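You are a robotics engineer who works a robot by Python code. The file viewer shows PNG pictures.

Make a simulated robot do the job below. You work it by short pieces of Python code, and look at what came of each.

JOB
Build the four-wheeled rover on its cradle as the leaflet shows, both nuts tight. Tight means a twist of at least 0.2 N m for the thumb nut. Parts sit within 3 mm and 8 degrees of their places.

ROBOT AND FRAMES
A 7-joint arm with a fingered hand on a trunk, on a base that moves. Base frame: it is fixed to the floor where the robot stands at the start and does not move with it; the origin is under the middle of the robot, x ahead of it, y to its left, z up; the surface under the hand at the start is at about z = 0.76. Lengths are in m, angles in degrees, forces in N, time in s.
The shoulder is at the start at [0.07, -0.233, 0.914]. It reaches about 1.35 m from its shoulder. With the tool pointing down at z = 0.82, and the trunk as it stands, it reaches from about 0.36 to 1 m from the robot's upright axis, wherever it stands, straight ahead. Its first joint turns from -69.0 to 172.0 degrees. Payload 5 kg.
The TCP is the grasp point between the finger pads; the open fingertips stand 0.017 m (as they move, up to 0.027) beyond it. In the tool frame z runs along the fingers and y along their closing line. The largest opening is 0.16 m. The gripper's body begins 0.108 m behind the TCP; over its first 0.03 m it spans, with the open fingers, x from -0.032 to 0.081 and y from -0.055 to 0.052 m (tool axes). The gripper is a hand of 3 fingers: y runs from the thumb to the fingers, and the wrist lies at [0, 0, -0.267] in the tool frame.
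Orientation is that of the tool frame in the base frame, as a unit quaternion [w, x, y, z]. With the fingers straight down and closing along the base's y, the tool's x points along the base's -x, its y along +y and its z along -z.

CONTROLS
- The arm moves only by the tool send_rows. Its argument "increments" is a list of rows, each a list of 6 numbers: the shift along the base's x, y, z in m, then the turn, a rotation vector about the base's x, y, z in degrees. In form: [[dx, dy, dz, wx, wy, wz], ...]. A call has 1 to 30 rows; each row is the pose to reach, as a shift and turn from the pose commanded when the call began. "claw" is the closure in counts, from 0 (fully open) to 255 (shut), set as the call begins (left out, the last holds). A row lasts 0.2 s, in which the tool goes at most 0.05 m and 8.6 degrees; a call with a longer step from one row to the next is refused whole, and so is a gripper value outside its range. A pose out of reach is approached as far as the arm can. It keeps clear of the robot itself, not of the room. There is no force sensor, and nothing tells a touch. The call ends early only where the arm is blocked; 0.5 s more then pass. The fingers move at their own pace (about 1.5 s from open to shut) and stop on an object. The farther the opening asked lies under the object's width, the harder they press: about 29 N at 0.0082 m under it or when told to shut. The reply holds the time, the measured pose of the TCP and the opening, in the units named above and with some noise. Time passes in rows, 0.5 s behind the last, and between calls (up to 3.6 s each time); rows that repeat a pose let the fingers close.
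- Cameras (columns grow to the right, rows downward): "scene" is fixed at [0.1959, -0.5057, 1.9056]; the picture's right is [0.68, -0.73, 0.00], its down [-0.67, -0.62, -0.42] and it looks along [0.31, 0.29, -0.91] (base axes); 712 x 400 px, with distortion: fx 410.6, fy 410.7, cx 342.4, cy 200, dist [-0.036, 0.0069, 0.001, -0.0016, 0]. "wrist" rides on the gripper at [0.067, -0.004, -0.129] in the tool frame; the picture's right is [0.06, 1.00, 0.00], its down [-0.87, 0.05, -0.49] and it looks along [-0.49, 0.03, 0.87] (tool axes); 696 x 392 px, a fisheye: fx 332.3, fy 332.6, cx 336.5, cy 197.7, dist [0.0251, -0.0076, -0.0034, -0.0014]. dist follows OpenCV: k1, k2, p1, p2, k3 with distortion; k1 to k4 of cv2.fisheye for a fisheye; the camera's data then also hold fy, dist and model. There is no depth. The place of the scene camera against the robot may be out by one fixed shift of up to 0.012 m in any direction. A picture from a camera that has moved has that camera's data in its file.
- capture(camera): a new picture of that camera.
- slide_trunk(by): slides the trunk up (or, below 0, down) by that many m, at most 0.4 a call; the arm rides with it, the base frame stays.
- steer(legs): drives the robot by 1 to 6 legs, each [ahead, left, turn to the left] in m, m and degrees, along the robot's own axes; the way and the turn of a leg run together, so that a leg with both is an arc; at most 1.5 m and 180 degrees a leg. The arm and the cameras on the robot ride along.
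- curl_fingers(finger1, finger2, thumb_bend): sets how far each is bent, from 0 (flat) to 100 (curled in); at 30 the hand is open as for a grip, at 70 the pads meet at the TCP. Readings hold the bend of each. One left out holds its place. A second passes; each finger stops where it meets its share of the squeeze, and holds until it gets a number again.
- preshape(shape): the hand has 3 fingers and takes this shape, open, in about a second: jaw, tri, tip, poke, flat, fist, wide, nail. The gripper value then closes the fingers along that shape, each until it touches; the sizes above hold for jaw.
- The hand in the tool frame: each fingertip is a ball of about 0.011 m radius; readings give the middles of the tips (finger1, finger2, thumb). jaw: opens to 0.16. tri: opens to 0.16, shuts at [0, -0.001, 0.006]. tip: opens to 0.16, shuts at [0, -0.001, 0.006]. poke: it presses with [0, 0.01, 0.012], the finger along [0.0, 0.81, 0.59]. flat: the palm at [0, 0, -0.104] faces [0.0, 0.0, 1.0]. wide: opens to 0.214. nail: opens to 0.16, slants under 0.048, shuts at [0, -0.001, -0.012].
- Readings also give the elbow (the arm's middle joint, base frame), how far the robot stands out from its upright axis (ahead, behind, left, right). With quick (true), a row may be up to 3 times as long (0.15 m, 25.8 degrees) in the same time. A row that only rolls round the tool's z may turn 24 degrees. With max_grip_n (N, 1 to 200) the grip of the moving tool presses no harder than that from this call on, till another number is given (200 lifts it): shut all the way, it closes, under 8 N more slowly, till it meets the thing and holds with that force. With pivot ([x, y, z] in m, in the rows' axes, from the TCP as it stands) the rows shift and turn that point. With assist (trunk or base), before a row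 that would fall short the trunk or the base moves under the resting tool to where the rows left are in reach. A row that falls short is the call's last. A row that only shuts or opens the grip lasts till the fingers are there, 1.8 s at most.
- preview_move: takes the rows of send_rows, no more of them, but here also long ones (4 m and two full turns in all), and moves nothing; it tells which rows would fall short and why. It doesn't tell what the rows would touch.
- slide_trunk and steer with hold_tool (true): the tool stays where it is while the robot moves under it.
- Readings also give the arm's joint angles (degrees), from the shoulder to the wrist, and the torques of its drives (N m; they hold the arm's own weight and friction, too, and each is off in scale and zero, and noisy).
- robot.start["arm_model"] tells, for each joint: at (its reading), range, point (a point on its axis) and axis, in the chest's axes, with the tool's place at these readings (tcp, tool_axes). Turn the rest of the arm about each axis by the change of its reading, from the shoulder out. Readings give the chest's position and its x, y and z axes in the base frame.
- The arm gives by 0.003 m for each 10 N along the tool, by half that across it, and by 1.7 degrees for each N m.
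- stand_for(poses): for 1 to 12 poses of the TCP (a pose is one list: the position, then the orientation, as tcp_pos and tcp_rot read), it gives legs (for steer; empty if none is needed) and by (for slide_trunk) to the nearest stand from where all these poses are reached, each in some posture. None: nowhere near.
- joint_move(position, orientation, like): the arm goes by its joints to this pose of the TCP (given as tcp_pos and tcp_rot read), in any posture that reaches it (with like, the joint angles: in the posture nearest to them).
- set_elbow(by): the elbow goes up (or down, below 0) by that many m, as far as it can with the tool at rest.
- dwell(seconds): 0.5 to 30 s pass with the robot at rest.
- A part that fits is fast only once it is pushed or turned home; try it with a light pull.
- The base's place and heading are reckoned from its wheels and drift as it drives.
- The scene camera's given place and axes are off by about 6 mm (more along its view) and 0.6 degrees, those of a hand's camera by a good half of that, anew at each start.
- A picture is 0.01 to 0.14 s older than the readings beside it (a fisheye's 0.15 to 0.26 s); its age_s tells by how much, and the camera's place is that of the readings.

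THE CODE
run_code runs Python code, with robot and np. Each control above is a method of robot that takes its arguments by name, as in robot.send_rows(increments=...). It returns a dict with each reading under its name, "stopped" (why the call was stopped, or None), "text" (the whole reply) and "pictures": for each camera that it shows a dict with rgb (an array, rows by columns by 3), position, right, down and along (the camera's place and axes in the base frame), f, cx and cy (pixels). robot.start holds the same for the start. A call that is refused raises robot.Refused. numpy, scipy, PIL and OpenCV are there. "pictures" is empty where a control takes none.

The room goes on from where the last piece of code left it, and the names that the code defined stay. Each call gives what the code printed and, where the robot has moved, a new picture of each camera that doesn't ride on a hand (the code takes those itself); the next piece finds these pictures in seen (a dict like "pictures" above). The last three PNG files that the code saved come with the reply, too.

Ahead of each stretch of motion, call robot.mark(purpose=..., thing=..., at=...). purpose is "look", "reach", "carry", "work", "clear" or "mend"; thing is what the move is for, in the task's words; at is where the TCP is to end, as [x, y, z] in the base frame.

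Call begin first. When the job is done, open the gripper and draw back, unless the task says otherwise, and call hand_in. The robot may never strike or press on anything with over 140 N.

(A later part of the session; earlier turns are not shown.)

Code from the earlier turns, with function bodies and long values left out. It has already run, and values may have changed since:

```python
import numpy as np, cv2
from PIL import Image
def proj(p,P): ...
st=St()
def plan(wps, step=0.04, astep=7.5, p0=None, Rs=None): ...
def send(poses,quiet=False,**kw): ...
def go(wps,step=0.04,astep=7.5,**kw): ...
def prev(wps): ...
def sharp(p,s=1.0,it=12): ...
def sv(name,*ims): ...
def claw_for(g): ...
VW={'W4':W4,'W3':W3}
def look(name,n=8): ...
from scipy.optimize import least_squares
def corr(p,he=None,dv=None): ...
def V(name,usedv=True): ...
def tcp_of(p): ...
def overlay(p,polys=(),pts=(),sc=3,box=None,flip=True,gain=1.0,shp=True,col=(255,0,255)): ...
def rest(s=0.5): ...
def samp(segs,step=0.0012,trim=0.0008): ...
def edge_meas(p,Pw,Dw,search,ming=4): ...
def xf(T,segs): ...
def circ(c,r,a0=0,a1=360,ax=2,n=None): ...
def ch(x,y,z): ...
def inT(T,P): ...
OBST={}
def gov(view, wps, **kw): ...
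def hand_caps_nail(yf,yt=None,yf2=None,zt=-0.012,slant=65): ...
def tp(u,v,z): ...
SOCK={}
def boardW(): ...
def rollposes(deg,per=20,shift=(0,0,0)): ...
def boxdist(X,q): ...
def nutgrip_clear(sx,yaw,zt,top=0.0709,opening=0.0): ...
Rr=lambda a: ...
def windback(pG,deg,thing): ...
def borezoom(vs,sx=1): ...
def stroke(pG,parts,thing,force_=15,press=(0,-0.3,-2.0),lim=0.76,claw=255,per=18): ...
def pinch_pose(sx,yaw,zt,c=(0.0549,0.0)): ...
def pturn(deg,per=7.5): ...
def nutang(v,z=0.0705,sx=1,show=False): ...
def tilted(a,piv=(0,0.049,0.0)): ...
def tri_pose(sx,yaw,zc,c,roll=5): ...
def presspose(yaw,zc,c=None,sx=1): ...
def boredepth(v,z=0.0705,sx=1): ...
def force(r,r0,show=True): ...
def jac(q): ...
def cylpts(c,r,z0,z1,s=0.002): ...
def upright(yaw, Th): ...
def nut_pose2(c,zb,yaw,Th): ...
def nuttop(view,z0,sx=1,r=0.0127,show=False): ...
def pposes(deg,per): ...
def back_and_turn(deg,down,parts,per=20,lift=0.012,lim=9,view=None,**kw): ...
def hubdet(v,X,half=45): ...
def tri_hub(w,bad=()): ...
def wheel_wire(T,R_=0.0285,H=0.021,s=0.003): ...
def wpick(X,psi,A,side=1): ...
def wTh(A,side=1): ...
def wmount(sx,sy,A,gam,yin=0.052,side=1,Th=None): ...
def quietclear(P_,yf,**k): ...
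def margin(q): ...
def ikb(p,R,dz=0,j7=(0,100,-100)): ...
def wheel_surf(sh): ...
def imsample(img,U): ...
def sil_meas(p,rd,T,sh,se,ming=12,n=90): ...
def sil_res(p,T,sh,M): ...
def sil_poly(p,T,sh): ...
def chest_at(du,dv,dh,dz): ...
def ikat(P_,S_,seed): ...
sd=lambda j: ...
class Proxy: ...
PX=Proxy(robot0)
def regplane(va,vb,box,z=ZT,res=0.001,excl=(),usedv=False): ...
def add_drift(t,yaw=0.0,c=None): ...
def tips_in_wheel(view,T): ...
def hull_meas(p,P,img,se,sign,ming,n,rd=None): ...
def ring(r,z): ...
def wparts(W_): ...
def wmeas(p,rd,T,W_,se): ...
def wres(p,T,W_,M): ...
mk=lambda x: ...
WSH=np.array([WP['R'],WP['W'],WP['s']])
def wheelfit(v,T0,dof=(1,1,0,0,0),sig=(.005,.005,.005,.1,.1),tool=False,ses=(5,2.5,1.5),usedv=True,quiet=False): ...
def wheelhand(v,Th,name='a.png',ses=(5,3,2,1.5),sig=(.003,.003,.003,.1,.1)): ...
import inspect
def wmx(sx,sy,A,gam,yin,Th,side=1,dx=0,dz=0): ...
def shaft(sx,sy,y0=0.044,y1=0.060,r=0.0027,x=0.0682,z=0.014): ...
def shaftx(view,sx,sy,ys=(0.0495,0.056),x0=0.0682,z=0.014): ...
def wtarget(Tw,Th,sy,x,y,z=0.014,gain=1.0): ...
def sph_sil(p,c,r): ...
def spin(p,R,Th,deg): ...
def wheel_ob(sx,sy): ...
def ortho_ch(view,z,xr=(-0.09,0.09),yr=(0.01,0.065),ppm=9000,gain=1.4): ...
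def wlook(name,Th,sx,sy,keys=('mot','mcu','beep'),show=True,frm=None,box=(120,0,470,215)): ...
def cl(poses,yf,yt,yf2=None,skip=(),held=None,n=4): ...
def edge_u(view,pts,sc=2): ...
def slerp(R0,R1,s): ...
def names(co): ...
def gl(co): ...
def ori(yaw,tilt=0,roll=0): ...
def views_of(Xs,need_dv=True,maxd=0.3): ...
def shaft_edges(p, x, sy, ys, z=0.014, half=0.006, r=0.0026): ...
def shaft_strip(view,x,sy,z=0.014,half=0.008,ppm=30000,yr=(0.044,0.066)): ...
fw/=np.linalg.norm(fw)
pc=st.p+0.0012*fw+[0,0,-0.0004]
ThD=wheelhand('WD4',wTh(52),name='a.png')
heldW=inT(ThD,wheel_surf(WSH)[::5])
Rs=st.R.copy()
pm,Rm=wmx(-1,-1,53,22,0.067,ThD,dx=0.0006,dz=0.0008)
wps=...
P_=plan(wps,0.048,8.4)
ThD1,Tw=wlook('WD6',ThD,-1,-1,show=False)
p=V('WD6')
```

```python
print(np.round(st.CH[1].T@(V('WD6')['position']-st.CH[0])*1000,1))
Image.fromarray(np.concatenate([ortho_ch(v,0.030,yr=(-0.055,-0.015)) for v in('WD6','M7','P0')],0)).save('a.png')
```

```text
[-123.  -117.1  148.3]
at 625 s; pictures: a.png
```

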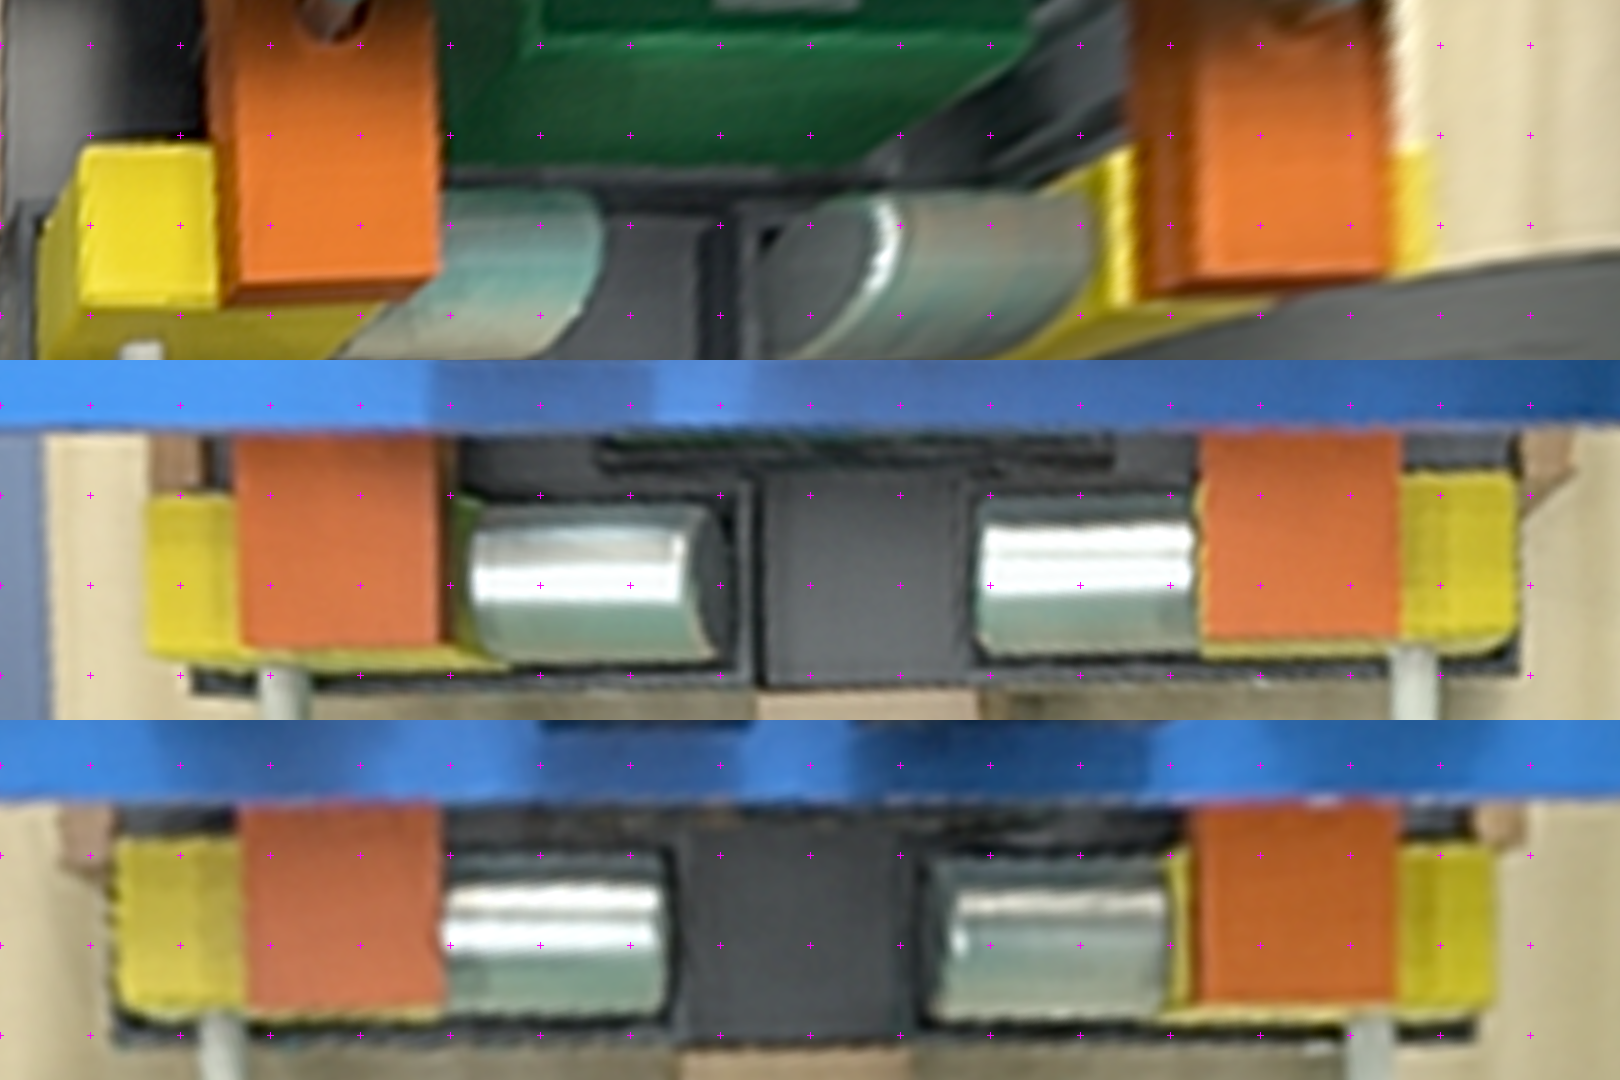

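```python
p1,R1=wtarget(Tw,ThD1,-1,-0.0681,0.0618,z=0.0145)
gov('WD6',[(p1,R1,0.0035)]); rest(); r0=dict(st.last)
ThD2,Tw=wlook('WD7',ThD1,-1,-1,frm='WD6')
sv('b.png',shaft_strip('WD7',-0.0676,-1,yr=(0.042,0.064)))
```

```text
t 626.1 tcp [0.303, -0.1371, 0.818] err mm [ 1.8 -0.9  0.1] deg [-0.4  0.  -0.1] gap 0.045 stopped None
 wheel WD7 {'t': 42, 'h': 64, 'g': 27} med 0.27 d [-0.  -0.  -0.  -0.3  0.4] sd [0.41 0.1  0.1  2.52 2.53]
  centre in tool [10.1  1.7  8.3] A 51.6 skew 12.9
 regb WD7 n 194 / 266 med 0.24 dv [ 3.4  4.2 -4.7] [-0.03  0.04 -0.01 -0.41]
  wheel inner centre [-64.9 -60.3  11.2] axis [-0.5  0.4]
at 627 s; pictures: scene, a.png, b.png
```

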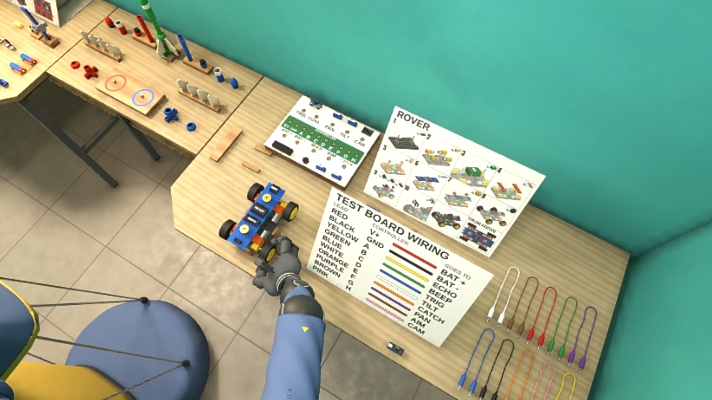

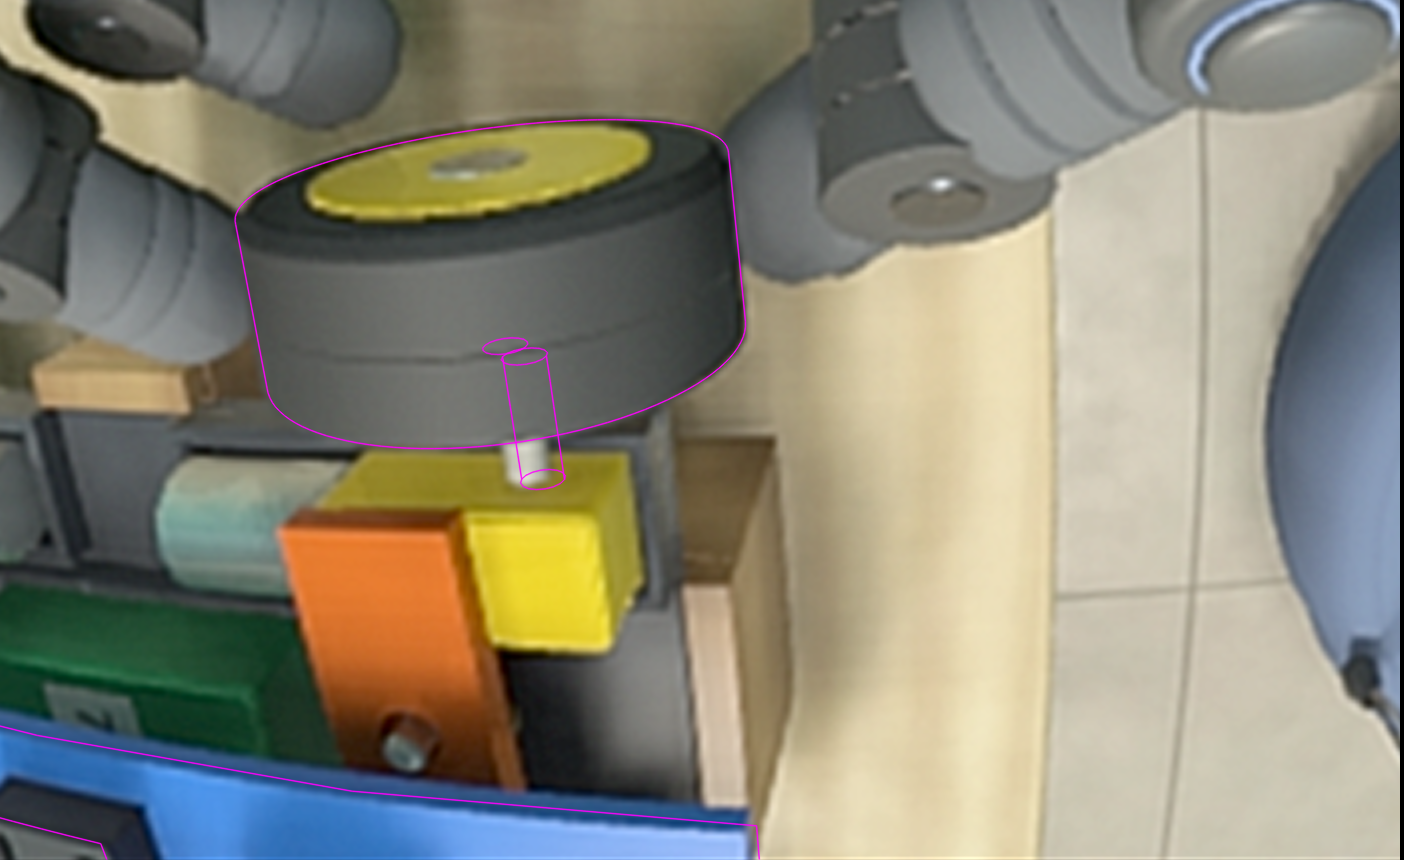

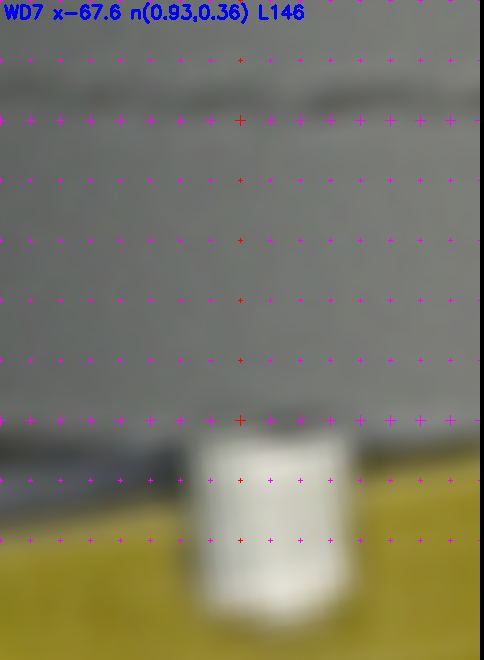

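```python
BARS={'N':(-0.0633,-0.0410),'F':(0.0430,0.0647)}
def regbars(view,sy,frm,yend=0.0459,bars=BARS):
    st.dv[view]=st.dv[frm].copy(); d0=st.dv[view].copy(); segs=[]
    cam=st.CH[1].T@(V(view)['position']-st.CH[0])
    for k,(a,b) in bars.items():
        for x in(a,b): segs.append([(x,sy*0.026,0.030),(x,sy*0.043,0.030)])
        segs.append([(a+0.003,sy*yend,0.030),(b-0.003,sy*yend,0.030)])
    P,Dd,I=samp(segs,0.001); Pw=inT(st.CH,P); Dw=Dd@st.CH[1].T; x=np.zeros(3)
    for s_ in(3,2,1.5):
        pp=lambda x: corr(VW[view],None,d0+np.r_[st.CH[1]@x,0,0,0])
        m,n,ok=edge_meas(pp(x),Pw,Dw,s_,ming=8)
        x=least_squares(lambda x:np.r_[(lambda e:np.sign(e)*np.sqrt(np.log1p(e*e)))(((proj(pp(x),Pw)-m)*n).sum(1)[ok]/0.5)*.5,x/0.002],x,x_scale=1e-3).x
    e=((proj(pp(x),Pw)-m)*n).sum(1); st.dv[view]=d0+np.r_[st.CH[1]@x,0,0,0]
    print(' regbars',view,ok.sum(),'/',len(ok),np.round(x*1000,1),[round(float(np.median(e[ok&(I==i)])),2) if (ok&(I==i)).any() else None for i in range(len(segs))])
dv6=st.dv['WD6'].copy(); VW['WD6c']=VW['WD6']; regbars('WD6c',-1,'WD6'); regbars('WD7',-1,'WD6')
for v,Th in(('WD6c',ThD1),('WD7',ThD2)):
    t,Rv=tcp_of(V(v)); Tw=(t+Rv@Th[0],Rv@Th[1]); print(np.round(st.CH[1].T@(Tw[0]-st.CH[0])*1000,1),np.round(np.degrees(st.CH[1].T@Tw[1][:,2])[[0,2]],1))
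sv('b.png',shaft_strip('WD6c',-0.0676,-1,yr=(0.042,0.064)),shaft_strip('WD7',-0.0676,-1,yr=(0.042,0.064)))
```

```text
regbars WD6c 93 / 95 [ 0.6  0.2 -0.5] [0.13, -0.04, -0.37, -0.09, 0.19, 0.41]
 regbars WD7 94 / 95 [ 1.2  1.4 -0.5] [0.1, -0.11, -0.29, -0.05, 0.12, 0.3]
[-67.3 -64.1   8.3] [-0.5  0.5]
[-67.  -62.7  13.6] [-0.5  0.4]
at 627 s; pictures: b.png
```

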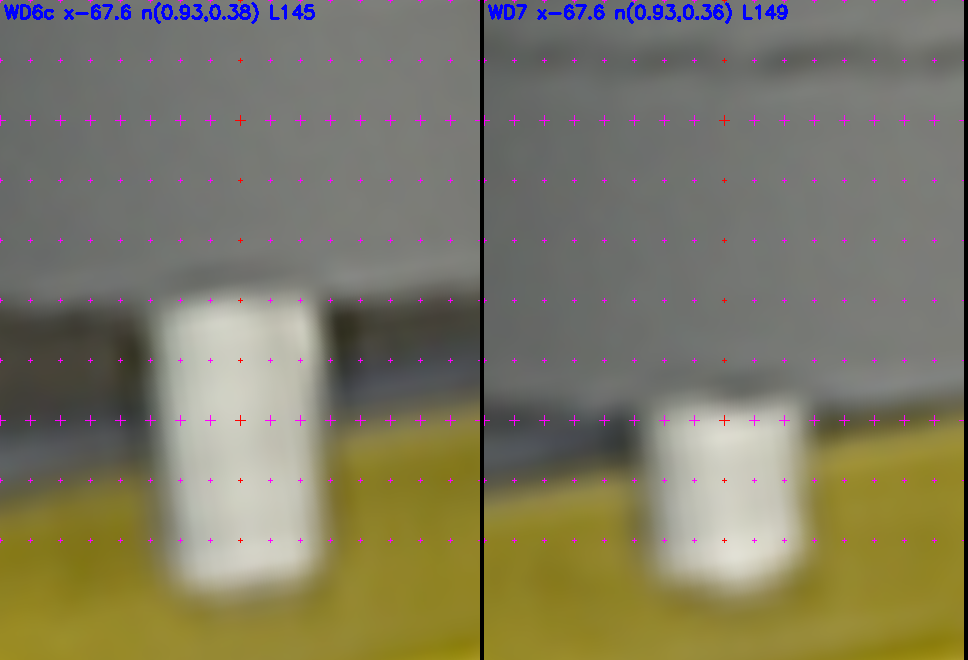

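```python
pt=st.p+st.CH[1]@np.array([-0.0007,0.0085,0.0007])
PX.mark(purpose='work',thing='fourth wheel, pushed onto the right front shaft',at=pt.tolist())
go([(st.p+st.CH[1]@np.array([-0.0007,0.0015,0.0007]),None),(pt,None,0.0015)]); rest(); force(st.last,r0)
def wlookb(name,Th,frm,sy=-1):
    look(name); Th1=wheelhand(name,Th,name=None); regbars(name,sy,frm)
    t,Rv=tcp_of(V(name)); Tw=(t+Rv@Th1[0],Rv@Th1[1]); print('  wheel inner centre',np.round(st.CH[1].T@(Tw[0]-st.CH[0])*1000,1),'axis',np.round(np.degrees(st.CH[1].T@Tw[1][:,2])[[0,2]],1))
    p=V(name); sv('a.png',overlay(p,[sil_poly(p,Tw,WSH)]+[inT(st.CH,np.array([(a,sy*.02,.03),(a,sy*.0459,.03),(b,sy*.0459,.03),(b,sy*.02,.03)])) for a,b in BARS.values()],sc=3,box=(120,0,600,215),gain=1.4))
    return Th1,Tw
ThD3,Tw=wlookb('WD8',ThD2,'WD7')
```

```text
t 628.0 tcp [0.3019, -0.129, 0.817] err mm [ 3.2 -0.9 -1.6] deg [ 0.2  0.1 -0.2] gap 0.0453 stopped None
  F(chassis axes) [1.1 4.  2. ] resid [ 0.03  0.21 -0.17  0.23  0.02 -0.05  0.  ]
 wheel WD8 {'t': 48, 'h': 70, 'g': 25} med 0.21 d [  0.2  -0.3   0.6  -1.3 -97.4] sd [0.39 0.07 0.09 2.49 2.4 ]
  centre in tool [9.4 1.6 8. ] A 46.1 skew 13.1
 regbars WD8 95 / 95 [-0.5 -1.5 -0.2] [0.07, -0.02, 0.25, -0.14, 0.13, -0.57]
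  wheel inner centre [-67.3 -56.9  13.9] axis [-2.6  5. ]
at 628 s; pictures: scene, a.png
```

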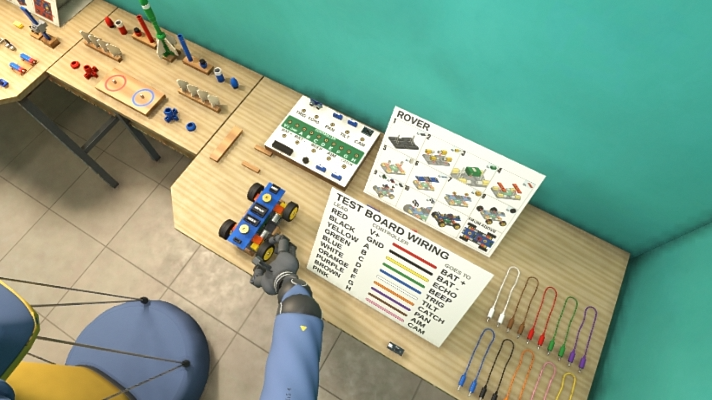

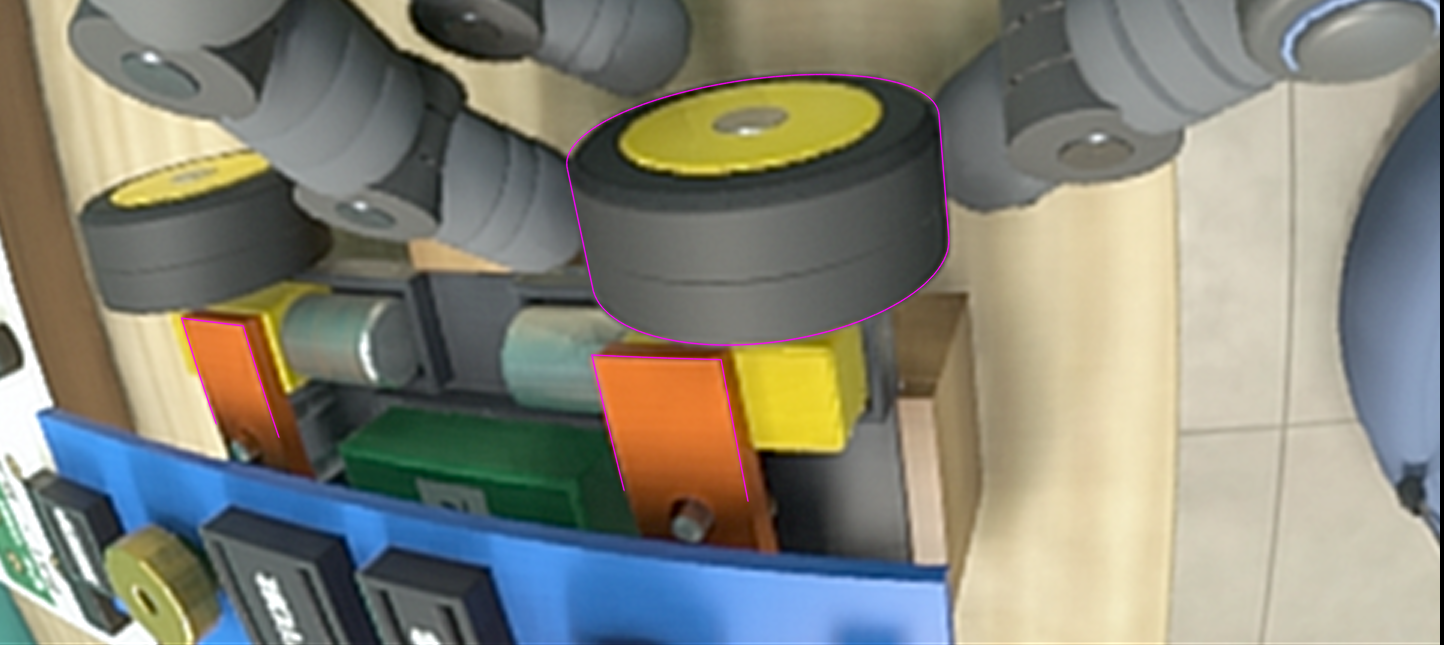

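```python
cw=st.CH[1].T@(Tw[0]-st.CH[0])
p1,R1=wtarget(Tw,ThD3,-1,cw[0],-cw[1]+0.0007,z=cw[2]+0.0003)
p2=p1+st.CH[1]@np.array([0,0.006,0]); print(cl([(p1,R1),(p2,R1)],.040,.033,.026,n=4))
gov('WD8',[(p1,R1),(p2,R1,0.0015)],astep=3); rest(); force(st.last,r0)
ThD4,Tw=wlookb('WD9',ThD3,'WD8')
```

```text
[('green', 10.0, 'f2tip'), ('walls', 11.9, 'thtip'), ('barN', 12.1, 'f1tip'), ('motNR', 12.1, 'f1tip')]
t 630.2 tcp [0.2996, -0.1234, 0.8153] err mm [ 1.1 -0.6 -1.6] deg [-0.1 -0.1  0.2] gap 0.0452 stopped None
  F(chassis axes) [1.2 1.4 3.6] resid [ 0.27  0.24 -0.55  0.1   0.06 -0.01  0.02]
 wheel WD9 {'t': 56, 'h': 68, 'g': 23} med 0.19 d [-0.4 -0.2  0.1  3.3 11.3] sd [0.29 0.07 0.1  2.53 2.18]
  centre in tool [9.6 1.3 7.7] A 46.7 skew 12.9
 regbars WD9 73 / 95 [-0.6 -0.2 -0. ] [0.04, -0.1, -0.02, -0.07, 0.07, None]
  wheel inner centre [-67.7 -51.4  13.2] axis [ 0.4 -0.4]
at 631 s; pictures: scene, a.png
```

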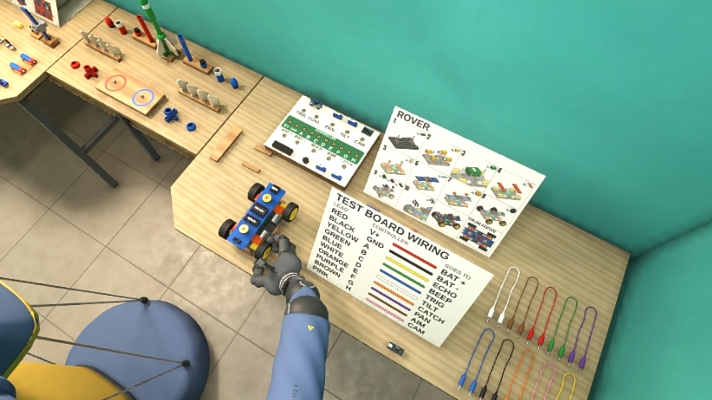

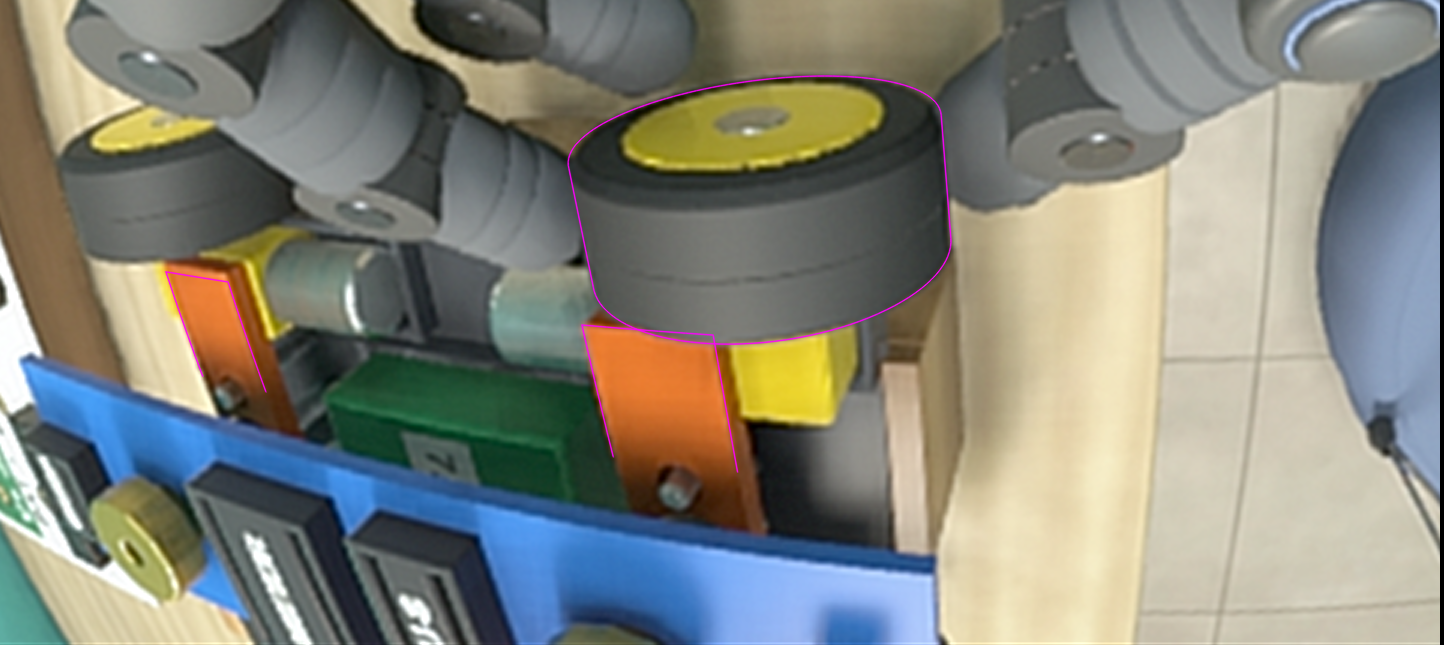

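```python
pt=st.p+st.CH[1]@np.array([0,0.0072,0.0003])
PX.mark(purpose='work',thing='fourth wheel, pressed home',at=pt.tolist())
go([(pt,None,0.0018)]); rest(); force(st.last,r0)
ThD5,Tw=wlookb('WD10',ThD4,'WD9')
```

```text
t 632.0 tcp [0.2994, -0.1213, 0.8153] err mm [ 2.5 -5.6 -1.9] deg [-0.5  0.  -0.3] gap 0.0456 stopped None
  F(chassis axes) [-0.1 13.3  5.9] resid [ 0.84  0.52 -0.61  0.57  0.05 -0.11 -0.15]
 wheel WD10 {'t': 53, 'h': 70, 'g': 25} med 0.17 d [ 0.   0.   0.4  1.7 -0.1] sd [0.3  0.07 0.1  2.42 2.3 ]
  centre in tool [9.3 1.5 7.5] A 46.7 skew 12.7
 regbars WD10 77 / 95 [ 1.8  1.  -0.3] [0.05, -0.08, None, -0.07, 0.12, 0.01]
  wheel inner centre [-67.7 -47.5  12.9] axis [-0.3 -0.1]
at 633 s; pictures: scene, a.png
```

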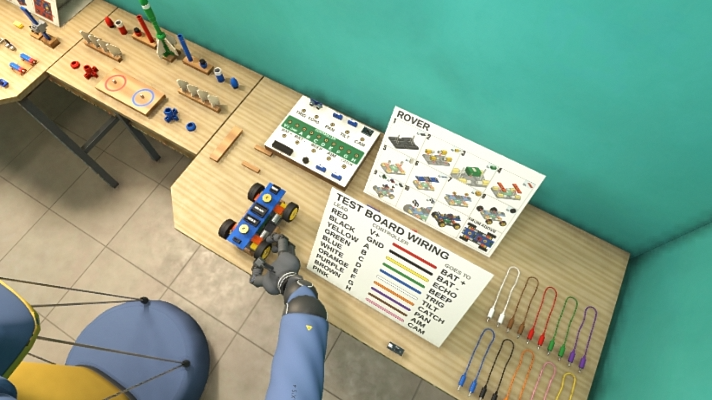

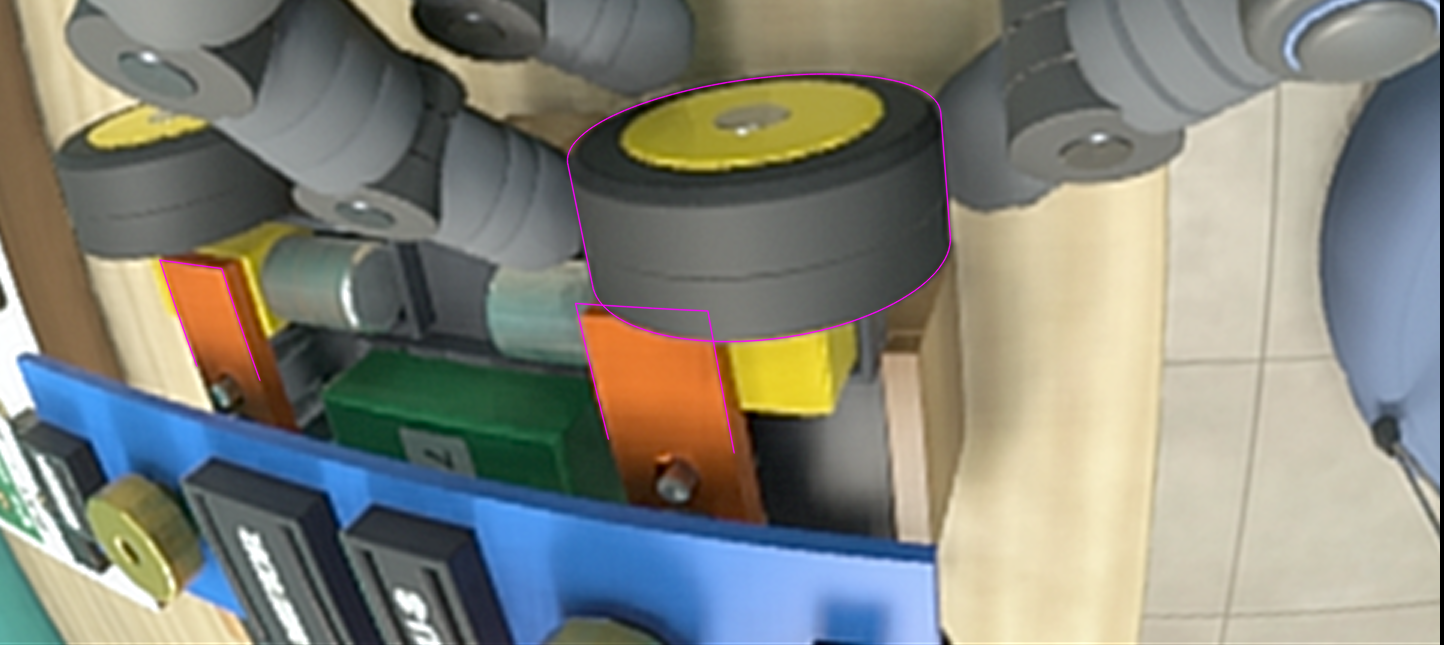

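```python
pp=st.p+st.CH[1]@np.array([0,-0.0095,0])
PX.mark(purpose='work',thing='fourth wheel, light pull to check the fit',at=pp.tolist())
go([(pp,None,0.003)]); rest(); force(st.last,r0); look('WD11')
ThD6=wheelhand('WD11',ThD5,name=None)
sv('a.png',np.concatenate([overlay(V(v,False),sc=4,box=(200,20,480,200),gain=1.5) for v in('WD10','WD11')],0))
```

```text
t 633.6 tcp [0.3015, -0.1247, 0.8163] err mm [ 2.5  0.3 -0.9] deg [-0.1  0.   0. ] gap 0.0455 stopped None
  F(chassis axes) [-2.1 -3.   4.2] resid [ 0.8  -0.1  -0.49 -0.2   0.02  0.04 -0.07]
 wheel WD11 {'t': 55, 'h': 70, 'g': 23} med 0.15 d [  0.1   0.1  -0.6   1.5 -22.5] sd [0.27 0.06 0.1  2.43 2.08]
  centre in tool [9.7 1.5 8. ] A 45.4 skew 12.6
at 634 s; pictures: scene, a.png
```

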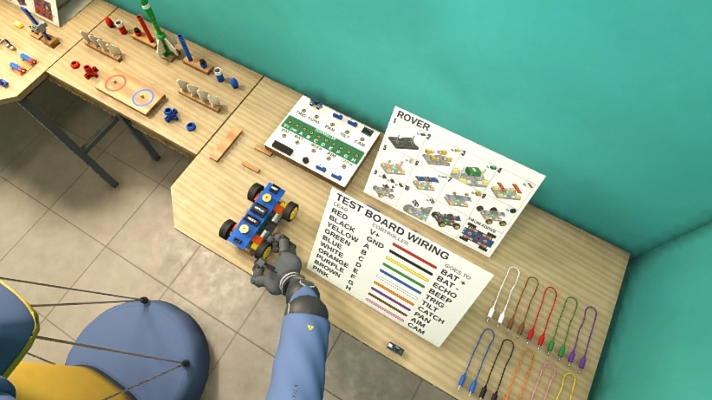

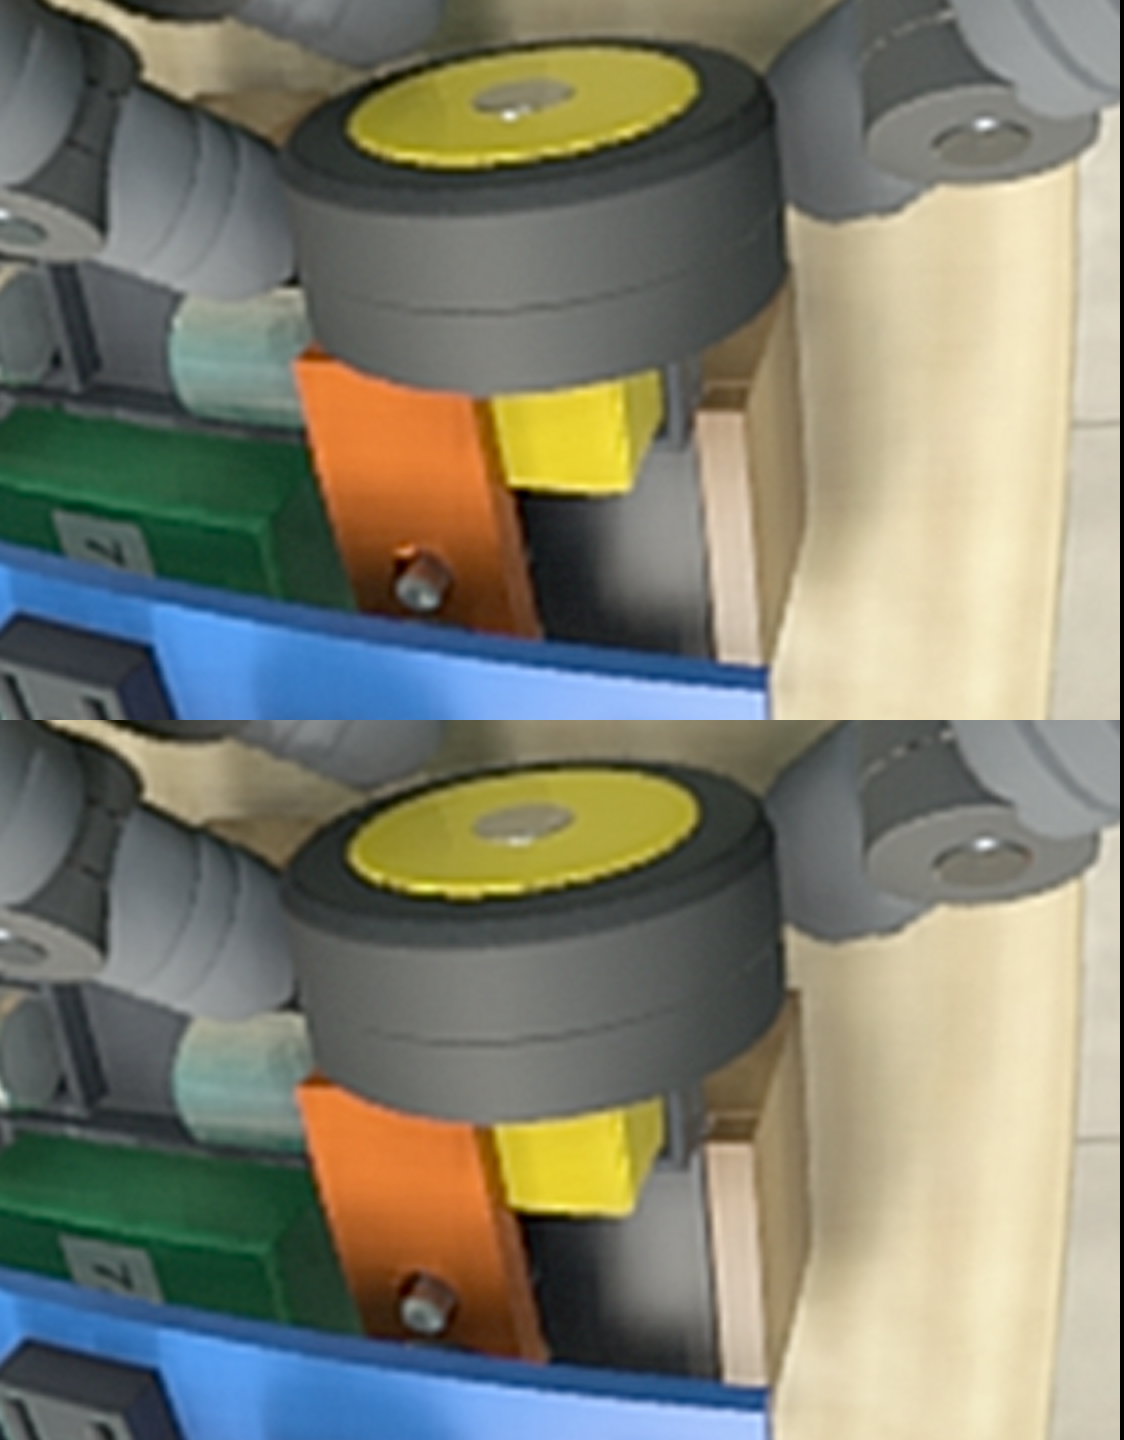

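```python
OBST['wFR']=wheel_ob(-1,-1)
last=None
for k,v in VW.items():
    if 'rd' in v and not k.endswith('_raw') and v['rd'].get('shape')!='jaw': print(k,v['rd'].get('shape'),v['rd']['finger_gap'],v['rd']['fingertips'],v['rd']['bend'])
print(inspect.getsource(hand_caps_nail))
XG=tp(0.282,-0.216,0.772)
print(views_of(np.array([XG]),need_dv=False,maxd=0.3))
```

```text
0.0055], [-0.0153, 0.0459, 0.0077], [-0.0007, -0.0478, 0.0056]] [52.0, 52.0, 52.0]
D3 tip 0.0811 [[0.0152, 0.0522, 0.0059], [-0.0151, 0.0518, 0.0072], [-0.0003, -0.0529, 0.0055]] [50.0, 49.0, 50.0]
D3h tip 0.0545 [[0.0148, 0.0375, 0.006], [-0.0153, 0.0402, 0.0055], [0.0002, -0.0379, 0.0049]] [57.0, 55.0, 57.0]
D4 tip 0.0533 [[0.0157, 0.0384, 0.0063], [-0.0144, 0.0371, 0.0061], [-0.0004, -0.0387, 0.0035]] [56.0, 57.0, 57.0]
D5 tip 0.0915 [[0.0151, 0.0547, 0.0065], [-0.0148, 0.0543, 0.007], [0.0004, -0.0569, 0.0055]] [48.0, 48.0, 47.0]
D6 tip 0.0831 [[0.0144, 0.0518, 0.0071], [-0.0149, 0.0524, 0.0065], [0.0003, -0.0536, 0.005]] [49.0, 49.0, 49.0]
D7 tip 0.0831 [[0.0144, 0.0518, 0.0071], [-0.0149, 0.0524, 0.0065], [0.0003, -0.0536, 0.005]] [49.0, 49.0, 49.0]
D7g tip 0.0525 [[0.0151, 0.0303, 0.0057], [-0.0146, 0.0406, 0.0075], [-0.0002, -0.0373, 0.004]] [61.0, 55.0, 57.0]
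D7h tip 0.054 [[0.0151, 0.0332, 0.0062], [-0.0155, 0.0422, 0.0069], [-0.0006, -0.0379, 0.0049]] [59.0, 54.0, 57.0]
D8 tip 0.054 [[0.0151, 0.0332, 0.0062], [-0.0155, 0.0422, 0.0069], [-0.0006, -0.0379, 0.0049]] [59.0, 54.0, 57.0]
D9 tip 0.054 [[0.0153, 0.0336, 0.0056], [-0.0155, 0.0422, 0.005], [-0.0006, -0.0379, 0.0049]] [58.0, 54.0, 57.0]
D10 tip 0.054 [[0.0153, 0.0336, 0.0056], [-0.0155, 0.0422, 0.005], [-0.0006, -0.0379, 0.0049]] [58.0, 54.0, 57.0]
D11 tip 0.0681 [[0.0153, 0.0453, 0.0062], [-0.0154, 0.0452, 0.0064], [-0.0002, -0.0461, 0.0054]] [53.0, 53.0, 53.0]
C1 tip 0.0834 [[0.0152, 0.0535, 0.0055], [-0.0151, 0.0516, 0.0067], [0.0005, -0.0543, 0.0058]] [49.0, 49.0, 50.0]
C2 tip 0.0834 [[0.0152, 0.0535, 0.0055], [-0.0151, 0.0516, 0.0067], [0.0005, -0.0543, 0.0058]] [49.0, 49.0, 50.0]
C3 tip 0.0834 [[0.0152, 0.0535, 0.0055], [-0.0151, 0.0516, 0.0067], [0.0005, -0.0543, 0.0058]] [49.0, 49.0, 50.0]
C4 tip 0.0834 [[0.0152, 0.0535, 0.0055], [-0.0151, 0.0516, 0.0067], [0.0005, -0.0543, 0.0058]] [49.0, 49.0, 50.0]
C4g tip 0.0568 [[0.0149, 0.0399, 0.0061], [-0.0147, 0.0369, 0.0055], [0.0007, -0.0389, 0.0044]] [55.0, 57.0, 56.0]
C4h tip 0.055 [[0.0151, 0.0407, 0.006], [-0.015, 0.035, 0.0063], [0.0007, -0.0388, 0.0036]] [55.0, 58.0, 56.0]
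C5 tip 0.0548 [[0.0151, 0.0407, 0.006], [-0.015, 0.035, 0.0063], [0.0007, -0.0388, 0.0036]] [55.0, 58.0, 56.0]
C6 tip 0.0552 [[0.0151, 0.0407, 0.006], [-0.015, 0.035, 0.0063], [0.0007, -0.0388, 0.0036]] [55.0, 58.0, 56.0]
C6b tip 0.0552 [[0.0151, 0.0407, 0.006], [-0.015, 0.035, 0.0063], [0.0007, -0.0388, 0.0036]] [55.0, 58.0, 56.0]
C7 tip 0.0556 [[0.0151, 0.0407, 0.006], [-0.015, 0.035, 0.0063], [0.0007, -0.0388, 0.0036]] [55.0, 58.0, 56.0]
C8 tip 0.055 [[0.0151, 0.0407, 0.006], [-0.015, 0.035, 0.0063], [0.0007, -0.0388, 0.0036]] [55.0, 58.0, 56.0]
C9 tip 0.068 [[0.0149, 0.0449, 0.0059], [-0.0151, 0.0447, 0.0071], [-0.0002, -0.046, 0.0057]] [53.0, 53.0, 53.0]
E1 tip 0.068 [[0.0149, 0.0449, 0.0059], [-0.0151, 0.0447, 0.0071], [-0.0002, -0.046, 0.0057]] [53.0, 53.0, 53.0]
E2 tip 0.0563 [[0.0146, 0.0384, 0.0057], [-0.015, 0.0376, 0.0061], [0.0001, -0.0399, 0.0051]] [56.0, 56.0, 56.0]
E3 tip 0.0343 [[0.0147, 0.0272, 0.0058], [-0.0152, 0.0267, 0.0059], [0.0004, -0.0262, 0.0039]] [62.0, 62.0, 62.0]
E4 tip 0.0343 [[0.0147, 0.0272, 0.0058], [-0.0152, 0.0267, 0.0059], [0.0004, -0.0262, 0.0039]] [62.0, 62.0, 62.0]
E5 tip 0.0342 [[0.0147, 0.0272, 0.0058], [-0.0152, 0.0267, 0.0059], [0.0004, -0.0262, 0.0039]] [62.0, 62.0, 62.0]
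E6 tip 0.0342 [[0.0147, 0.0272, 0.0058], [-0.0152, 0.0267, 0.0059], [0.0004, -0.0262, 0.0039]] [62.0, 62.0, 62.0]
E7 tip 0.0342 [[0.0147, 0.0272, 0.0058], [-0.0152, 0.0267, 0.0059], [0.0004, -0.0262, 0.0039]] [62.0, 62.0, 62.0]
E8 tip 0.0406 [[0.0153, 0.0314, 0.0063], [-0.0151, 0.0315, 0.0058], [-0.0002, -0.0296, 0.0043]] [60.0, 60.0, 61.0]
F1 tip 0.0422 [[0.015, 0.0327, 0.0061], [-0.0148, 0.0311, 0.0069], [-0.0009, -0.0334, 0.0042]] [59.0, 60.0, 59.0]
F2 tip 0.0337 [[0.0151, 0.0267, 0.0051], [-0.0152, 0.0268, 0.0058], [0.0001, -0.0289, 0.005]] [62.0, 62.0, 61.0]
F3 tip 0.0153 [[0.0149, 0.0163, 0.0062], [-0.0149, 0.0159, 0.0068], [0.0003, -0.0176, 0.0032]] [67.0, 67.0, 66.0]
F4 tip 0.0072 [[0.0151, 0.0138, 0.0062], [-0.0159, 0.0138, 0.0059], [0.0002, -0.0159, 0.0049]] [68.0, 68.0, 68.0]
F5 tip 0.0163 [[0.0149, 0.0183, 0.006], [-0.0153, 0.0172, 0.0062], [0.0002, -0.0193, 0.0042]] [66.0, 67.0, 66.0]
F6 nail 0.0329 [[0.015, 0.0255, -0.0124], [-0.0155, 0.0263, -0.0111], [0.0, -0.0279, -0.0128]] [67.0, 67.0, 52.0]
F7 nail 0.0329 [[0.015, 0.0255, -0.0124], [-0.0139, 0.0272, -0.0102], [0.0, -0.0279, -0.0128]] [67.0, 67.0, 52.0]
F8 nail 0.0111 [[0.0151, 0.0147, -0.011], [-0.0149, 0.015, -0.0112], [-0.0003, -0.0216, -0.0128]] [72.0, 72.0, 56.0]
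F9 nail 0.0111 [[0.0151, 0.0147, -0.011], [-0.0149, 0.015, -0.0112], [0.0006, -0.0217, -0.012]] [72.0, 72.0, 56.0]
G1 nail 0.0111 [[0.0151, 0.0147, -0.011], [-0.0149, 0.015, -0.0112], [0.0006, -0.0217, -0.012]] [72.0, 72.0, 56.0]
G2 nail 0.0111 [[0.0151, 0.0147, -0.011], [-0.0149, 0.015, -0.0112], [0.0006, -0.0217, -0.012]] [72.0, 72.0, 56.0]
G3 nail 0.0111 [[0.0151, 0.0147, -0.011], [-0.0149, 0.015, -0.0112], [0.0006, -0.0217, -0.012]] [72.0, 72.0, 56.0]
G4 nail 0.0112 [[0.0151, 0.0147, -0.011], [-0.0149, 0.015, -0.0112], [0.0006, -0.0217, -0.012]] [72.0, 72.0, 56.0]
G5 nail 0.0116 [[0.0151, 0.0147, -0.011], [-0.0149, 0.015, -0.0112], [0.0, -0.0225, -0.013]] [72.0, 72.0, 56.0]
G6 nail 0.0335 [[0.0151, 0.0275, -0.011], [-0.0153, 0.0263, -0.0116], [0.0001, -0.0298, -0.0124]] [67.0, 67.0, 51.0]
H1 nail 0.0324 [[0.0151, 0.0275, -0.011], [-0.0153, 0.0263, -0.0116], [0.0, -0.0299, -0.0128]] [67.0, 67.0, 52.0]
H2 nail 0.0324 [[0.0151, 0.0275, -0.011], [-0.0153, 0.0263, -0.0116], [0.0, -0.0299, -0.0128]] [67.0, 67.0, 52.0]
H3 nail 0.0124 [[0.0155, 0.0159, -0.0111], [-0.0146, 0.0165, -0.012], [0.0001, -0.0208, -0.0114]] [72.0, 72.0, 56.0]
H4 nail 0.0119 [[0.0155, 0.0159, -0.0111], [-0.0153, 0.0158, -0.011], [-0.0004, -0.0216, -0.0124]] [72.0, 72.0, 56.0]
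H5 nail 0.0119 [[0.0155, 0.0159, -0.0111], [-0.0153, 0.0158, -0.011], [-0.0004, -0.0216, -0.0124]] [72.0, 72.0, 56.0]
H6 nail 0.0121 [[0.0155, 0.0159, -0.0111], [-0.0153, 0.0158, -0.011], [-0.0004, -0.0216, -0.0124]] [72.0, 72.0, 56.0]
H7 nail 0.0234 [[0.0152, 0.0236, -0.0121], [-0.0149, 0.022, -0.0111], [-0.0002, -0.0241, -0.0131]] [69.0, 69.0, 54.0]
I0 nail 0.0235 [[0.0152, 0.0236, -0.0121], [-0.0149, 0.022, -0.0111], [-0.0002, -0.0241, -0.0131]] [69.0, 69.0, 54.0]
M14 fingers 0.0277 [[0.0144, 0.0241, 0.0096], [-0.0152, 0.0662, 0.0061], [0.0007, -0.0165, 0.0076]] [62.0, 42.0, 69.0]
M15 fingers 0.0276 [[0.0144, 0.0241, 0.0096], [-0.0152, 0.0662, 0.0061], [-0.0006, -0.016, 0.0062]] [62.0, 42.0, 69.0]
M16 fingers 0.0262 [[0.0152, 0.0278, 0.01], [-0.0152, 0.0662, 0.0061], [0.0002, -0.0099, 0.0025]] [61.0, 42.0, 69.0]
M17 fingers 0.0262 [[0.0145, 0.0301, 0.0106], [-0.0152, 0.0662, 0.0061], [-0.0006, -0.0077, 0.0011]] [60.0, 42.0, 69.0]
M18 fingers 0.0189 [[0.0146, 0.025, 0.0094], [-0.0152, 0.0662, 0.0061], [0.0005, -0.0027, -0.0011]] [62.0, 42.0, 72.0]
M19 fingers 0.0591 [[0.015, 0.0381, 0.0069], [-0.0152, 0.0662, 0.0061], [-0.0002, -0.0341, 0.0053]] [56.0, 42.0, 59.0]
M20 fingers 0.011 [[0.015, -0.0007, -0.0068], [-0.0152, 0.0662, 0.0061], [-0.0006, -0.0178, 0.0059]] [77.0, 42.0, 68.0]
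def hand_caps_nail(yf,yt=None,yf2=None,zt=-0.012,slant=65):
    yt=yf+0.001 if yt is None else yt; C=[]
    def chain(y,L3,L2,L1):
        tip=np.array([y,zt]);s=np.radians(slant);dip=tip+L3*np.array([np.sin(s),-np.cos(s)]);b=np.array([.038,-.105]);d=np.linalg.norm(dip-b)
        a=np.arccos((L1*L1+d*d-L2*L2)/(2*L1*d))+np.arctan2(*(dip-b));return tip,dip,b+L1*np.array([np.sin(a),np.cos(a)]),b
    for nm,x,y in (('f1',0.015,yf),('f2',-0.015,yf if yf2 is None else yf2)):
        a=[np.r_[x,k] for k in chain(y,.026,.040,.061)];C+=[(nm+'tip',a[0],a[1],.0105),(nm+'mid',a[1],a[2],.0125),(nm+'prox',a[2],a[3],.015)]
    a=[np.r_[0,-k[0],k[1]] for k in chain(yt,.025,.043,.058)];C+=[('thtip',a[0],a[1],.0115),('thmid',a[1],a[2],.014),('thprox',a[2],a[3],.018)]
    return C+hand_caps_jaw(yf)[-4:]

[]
at 634 s; pictures: none, as the robot has not moved
```

```python
print(SOCK)
def vo(Xs,maxd=0.3): return [(d,k,c_) for d,k,c_ in views_of(np.array(Xs),maxd=maxd) if k[0] in 'LMNPW' and k not in('L1','L2','L3','W0','W1','W3','W4')]
print(vo([ch(.08,-.012,.064),ch(.103,.012,.064),ch(.08,.012,.064),ch(.103,-.012,.064)])[:10])
print(vo([ch(-.031,-.022,.064),ch(.032,.022,.064),ch(-.031,.022,.064),ch(.032,-.022,.064)])[:10])
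print(vo([ch(-.092,-.008,.064),ch(-.083,.008,.064)])[:10])
```

```text
{'mot': array([0.00069334, 0.03168853, 0.02091491, 0.0084189 ]), 'mcu': array([-0.03055156, -0.00966529,  0.02146472,  0.00884845]), 'beep': array([0.08022415, 0.1029864 , 0.01198325, 0.00824251]), 'sens': array([-0.092 , -0.084 ,  0.011 ,  0.0085])}
[(0.185, 'M15', [-4.0, -10.0, 213.0]), (0.185, 'M18', [-4.0, 7.0, 214.0]), (0.186, 'M19', [-3.0, -19.0, 214.0]), (0.189, 'M33', [-12.0, -9.0, 213.0]), (0.19, 'M21', [-13.0, -22.0, 210.0]), (0.193, 'M13', [-6.0, -15.0, 221.0]), (0.211, 'N6', [-23.0, 63.0, 216.0]), (0.215, 'N22', [-27.0, -65.0, 217.0]), (0.22, 'N7', [-25.0, 62.0, 227.0]), (0.226, 'WC2', [-63.0, 102.0, 167.0])]
[(0.183, 'N6', [-23.0, 63.0, 216.0])]
[(0.171, 'N17', [-78.0, 61.0, 220.0]), (0.172, 'N15', [-78.0, 62.0, 221.0]), (0.177, 'N11', [-80.0, 62.0, 226.0]), (0.177, 'N13', [-76.0, 65.0, 225.0]), (0.178, 'N9', [-78.0, 63.0, 227.0]), (0.183, 'N18', [15.0, -4.0, 212.0]), (0.184, 'N19', [16.0, -3.0, 213.0]), (0.194, 'M25', [12.0, 57.0, 214.0]), (0.211, 'M7', [41.0, -67.0, 217.0]), (0.215, 'M10', [40.0, 65.0, 217.0])]
at 634 s; pictures: none, as the robot has not moved
```

```python
def ortho_ch(view,z,xr=(-0.09,0.09),yr=(0.01,0.065),ppm=9000,gain=1.4,grid=0.01,T=None,lab=True):
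    T=st.CH if T is None else T
    p=V(view); xs=np.arange(xr[0],xr[1]-1e-9,1/ppm); ys=np.arange(yr[1],yr[0]+1e-9,-1/ppm); X,Y=np.meshgrid(xs,ys)
    P=T[0]+np.stack([X.ravel(),Y.ravel(),np.full(X.size,z)],1)@T[1].T; uv=proj(p,P).astype(np.float32).reshape(*X.shape,2)
    src=(255*(sharp(p,0.9,8)['rgb']/255.)**(1/gain)).astype(np.uint8); im=cv2.remap(src,uv[...,0],uv[...,1],cv2.INTER_CUBIC)
    for x in np.arange(np.ceil(xr[0]/grid)*grid,xr[1],grid):
        for y in np.arange(np.ceil(yr[0]/grid)*grid,yr[1],grid): cv2.drawMarker(im,(int(round((x-xr[0])*ppm)),int(round((yr[1]-y)*ppm))),(255,0,255),cv2.MARKER_CROSS,7,1)
    if lab: cv2.putText(im,view,(4,16),0,0.55,(255,0,0),2)
    return im
sv('a.png',*[ortho_ch(v,0.0639,xr=(0.075,0.110),yr=(-0.02,0.02),ppm=12000,gain=1.8,grid=0.005) for v in('M15','M18','M33','N6')])
sv('b.png',*[ortho_ch(v,0.0639,xr=(-0.035,0.035),yr=(-0.025,0.025),ppm=12000,gain=1.8,grid=0.005) for v in('N6','WC13')])
sv('c.png',*[ortho_ch(v,0.0639,xr=(-0.105,-0.075),yr=(-0.02,0.02),ppm=12000,gain=1.8,grid=0.005) for v in('N17','N15','N11','N18')])
```

```text
at 634 s; pictures: a.png, b.png, c.png
```

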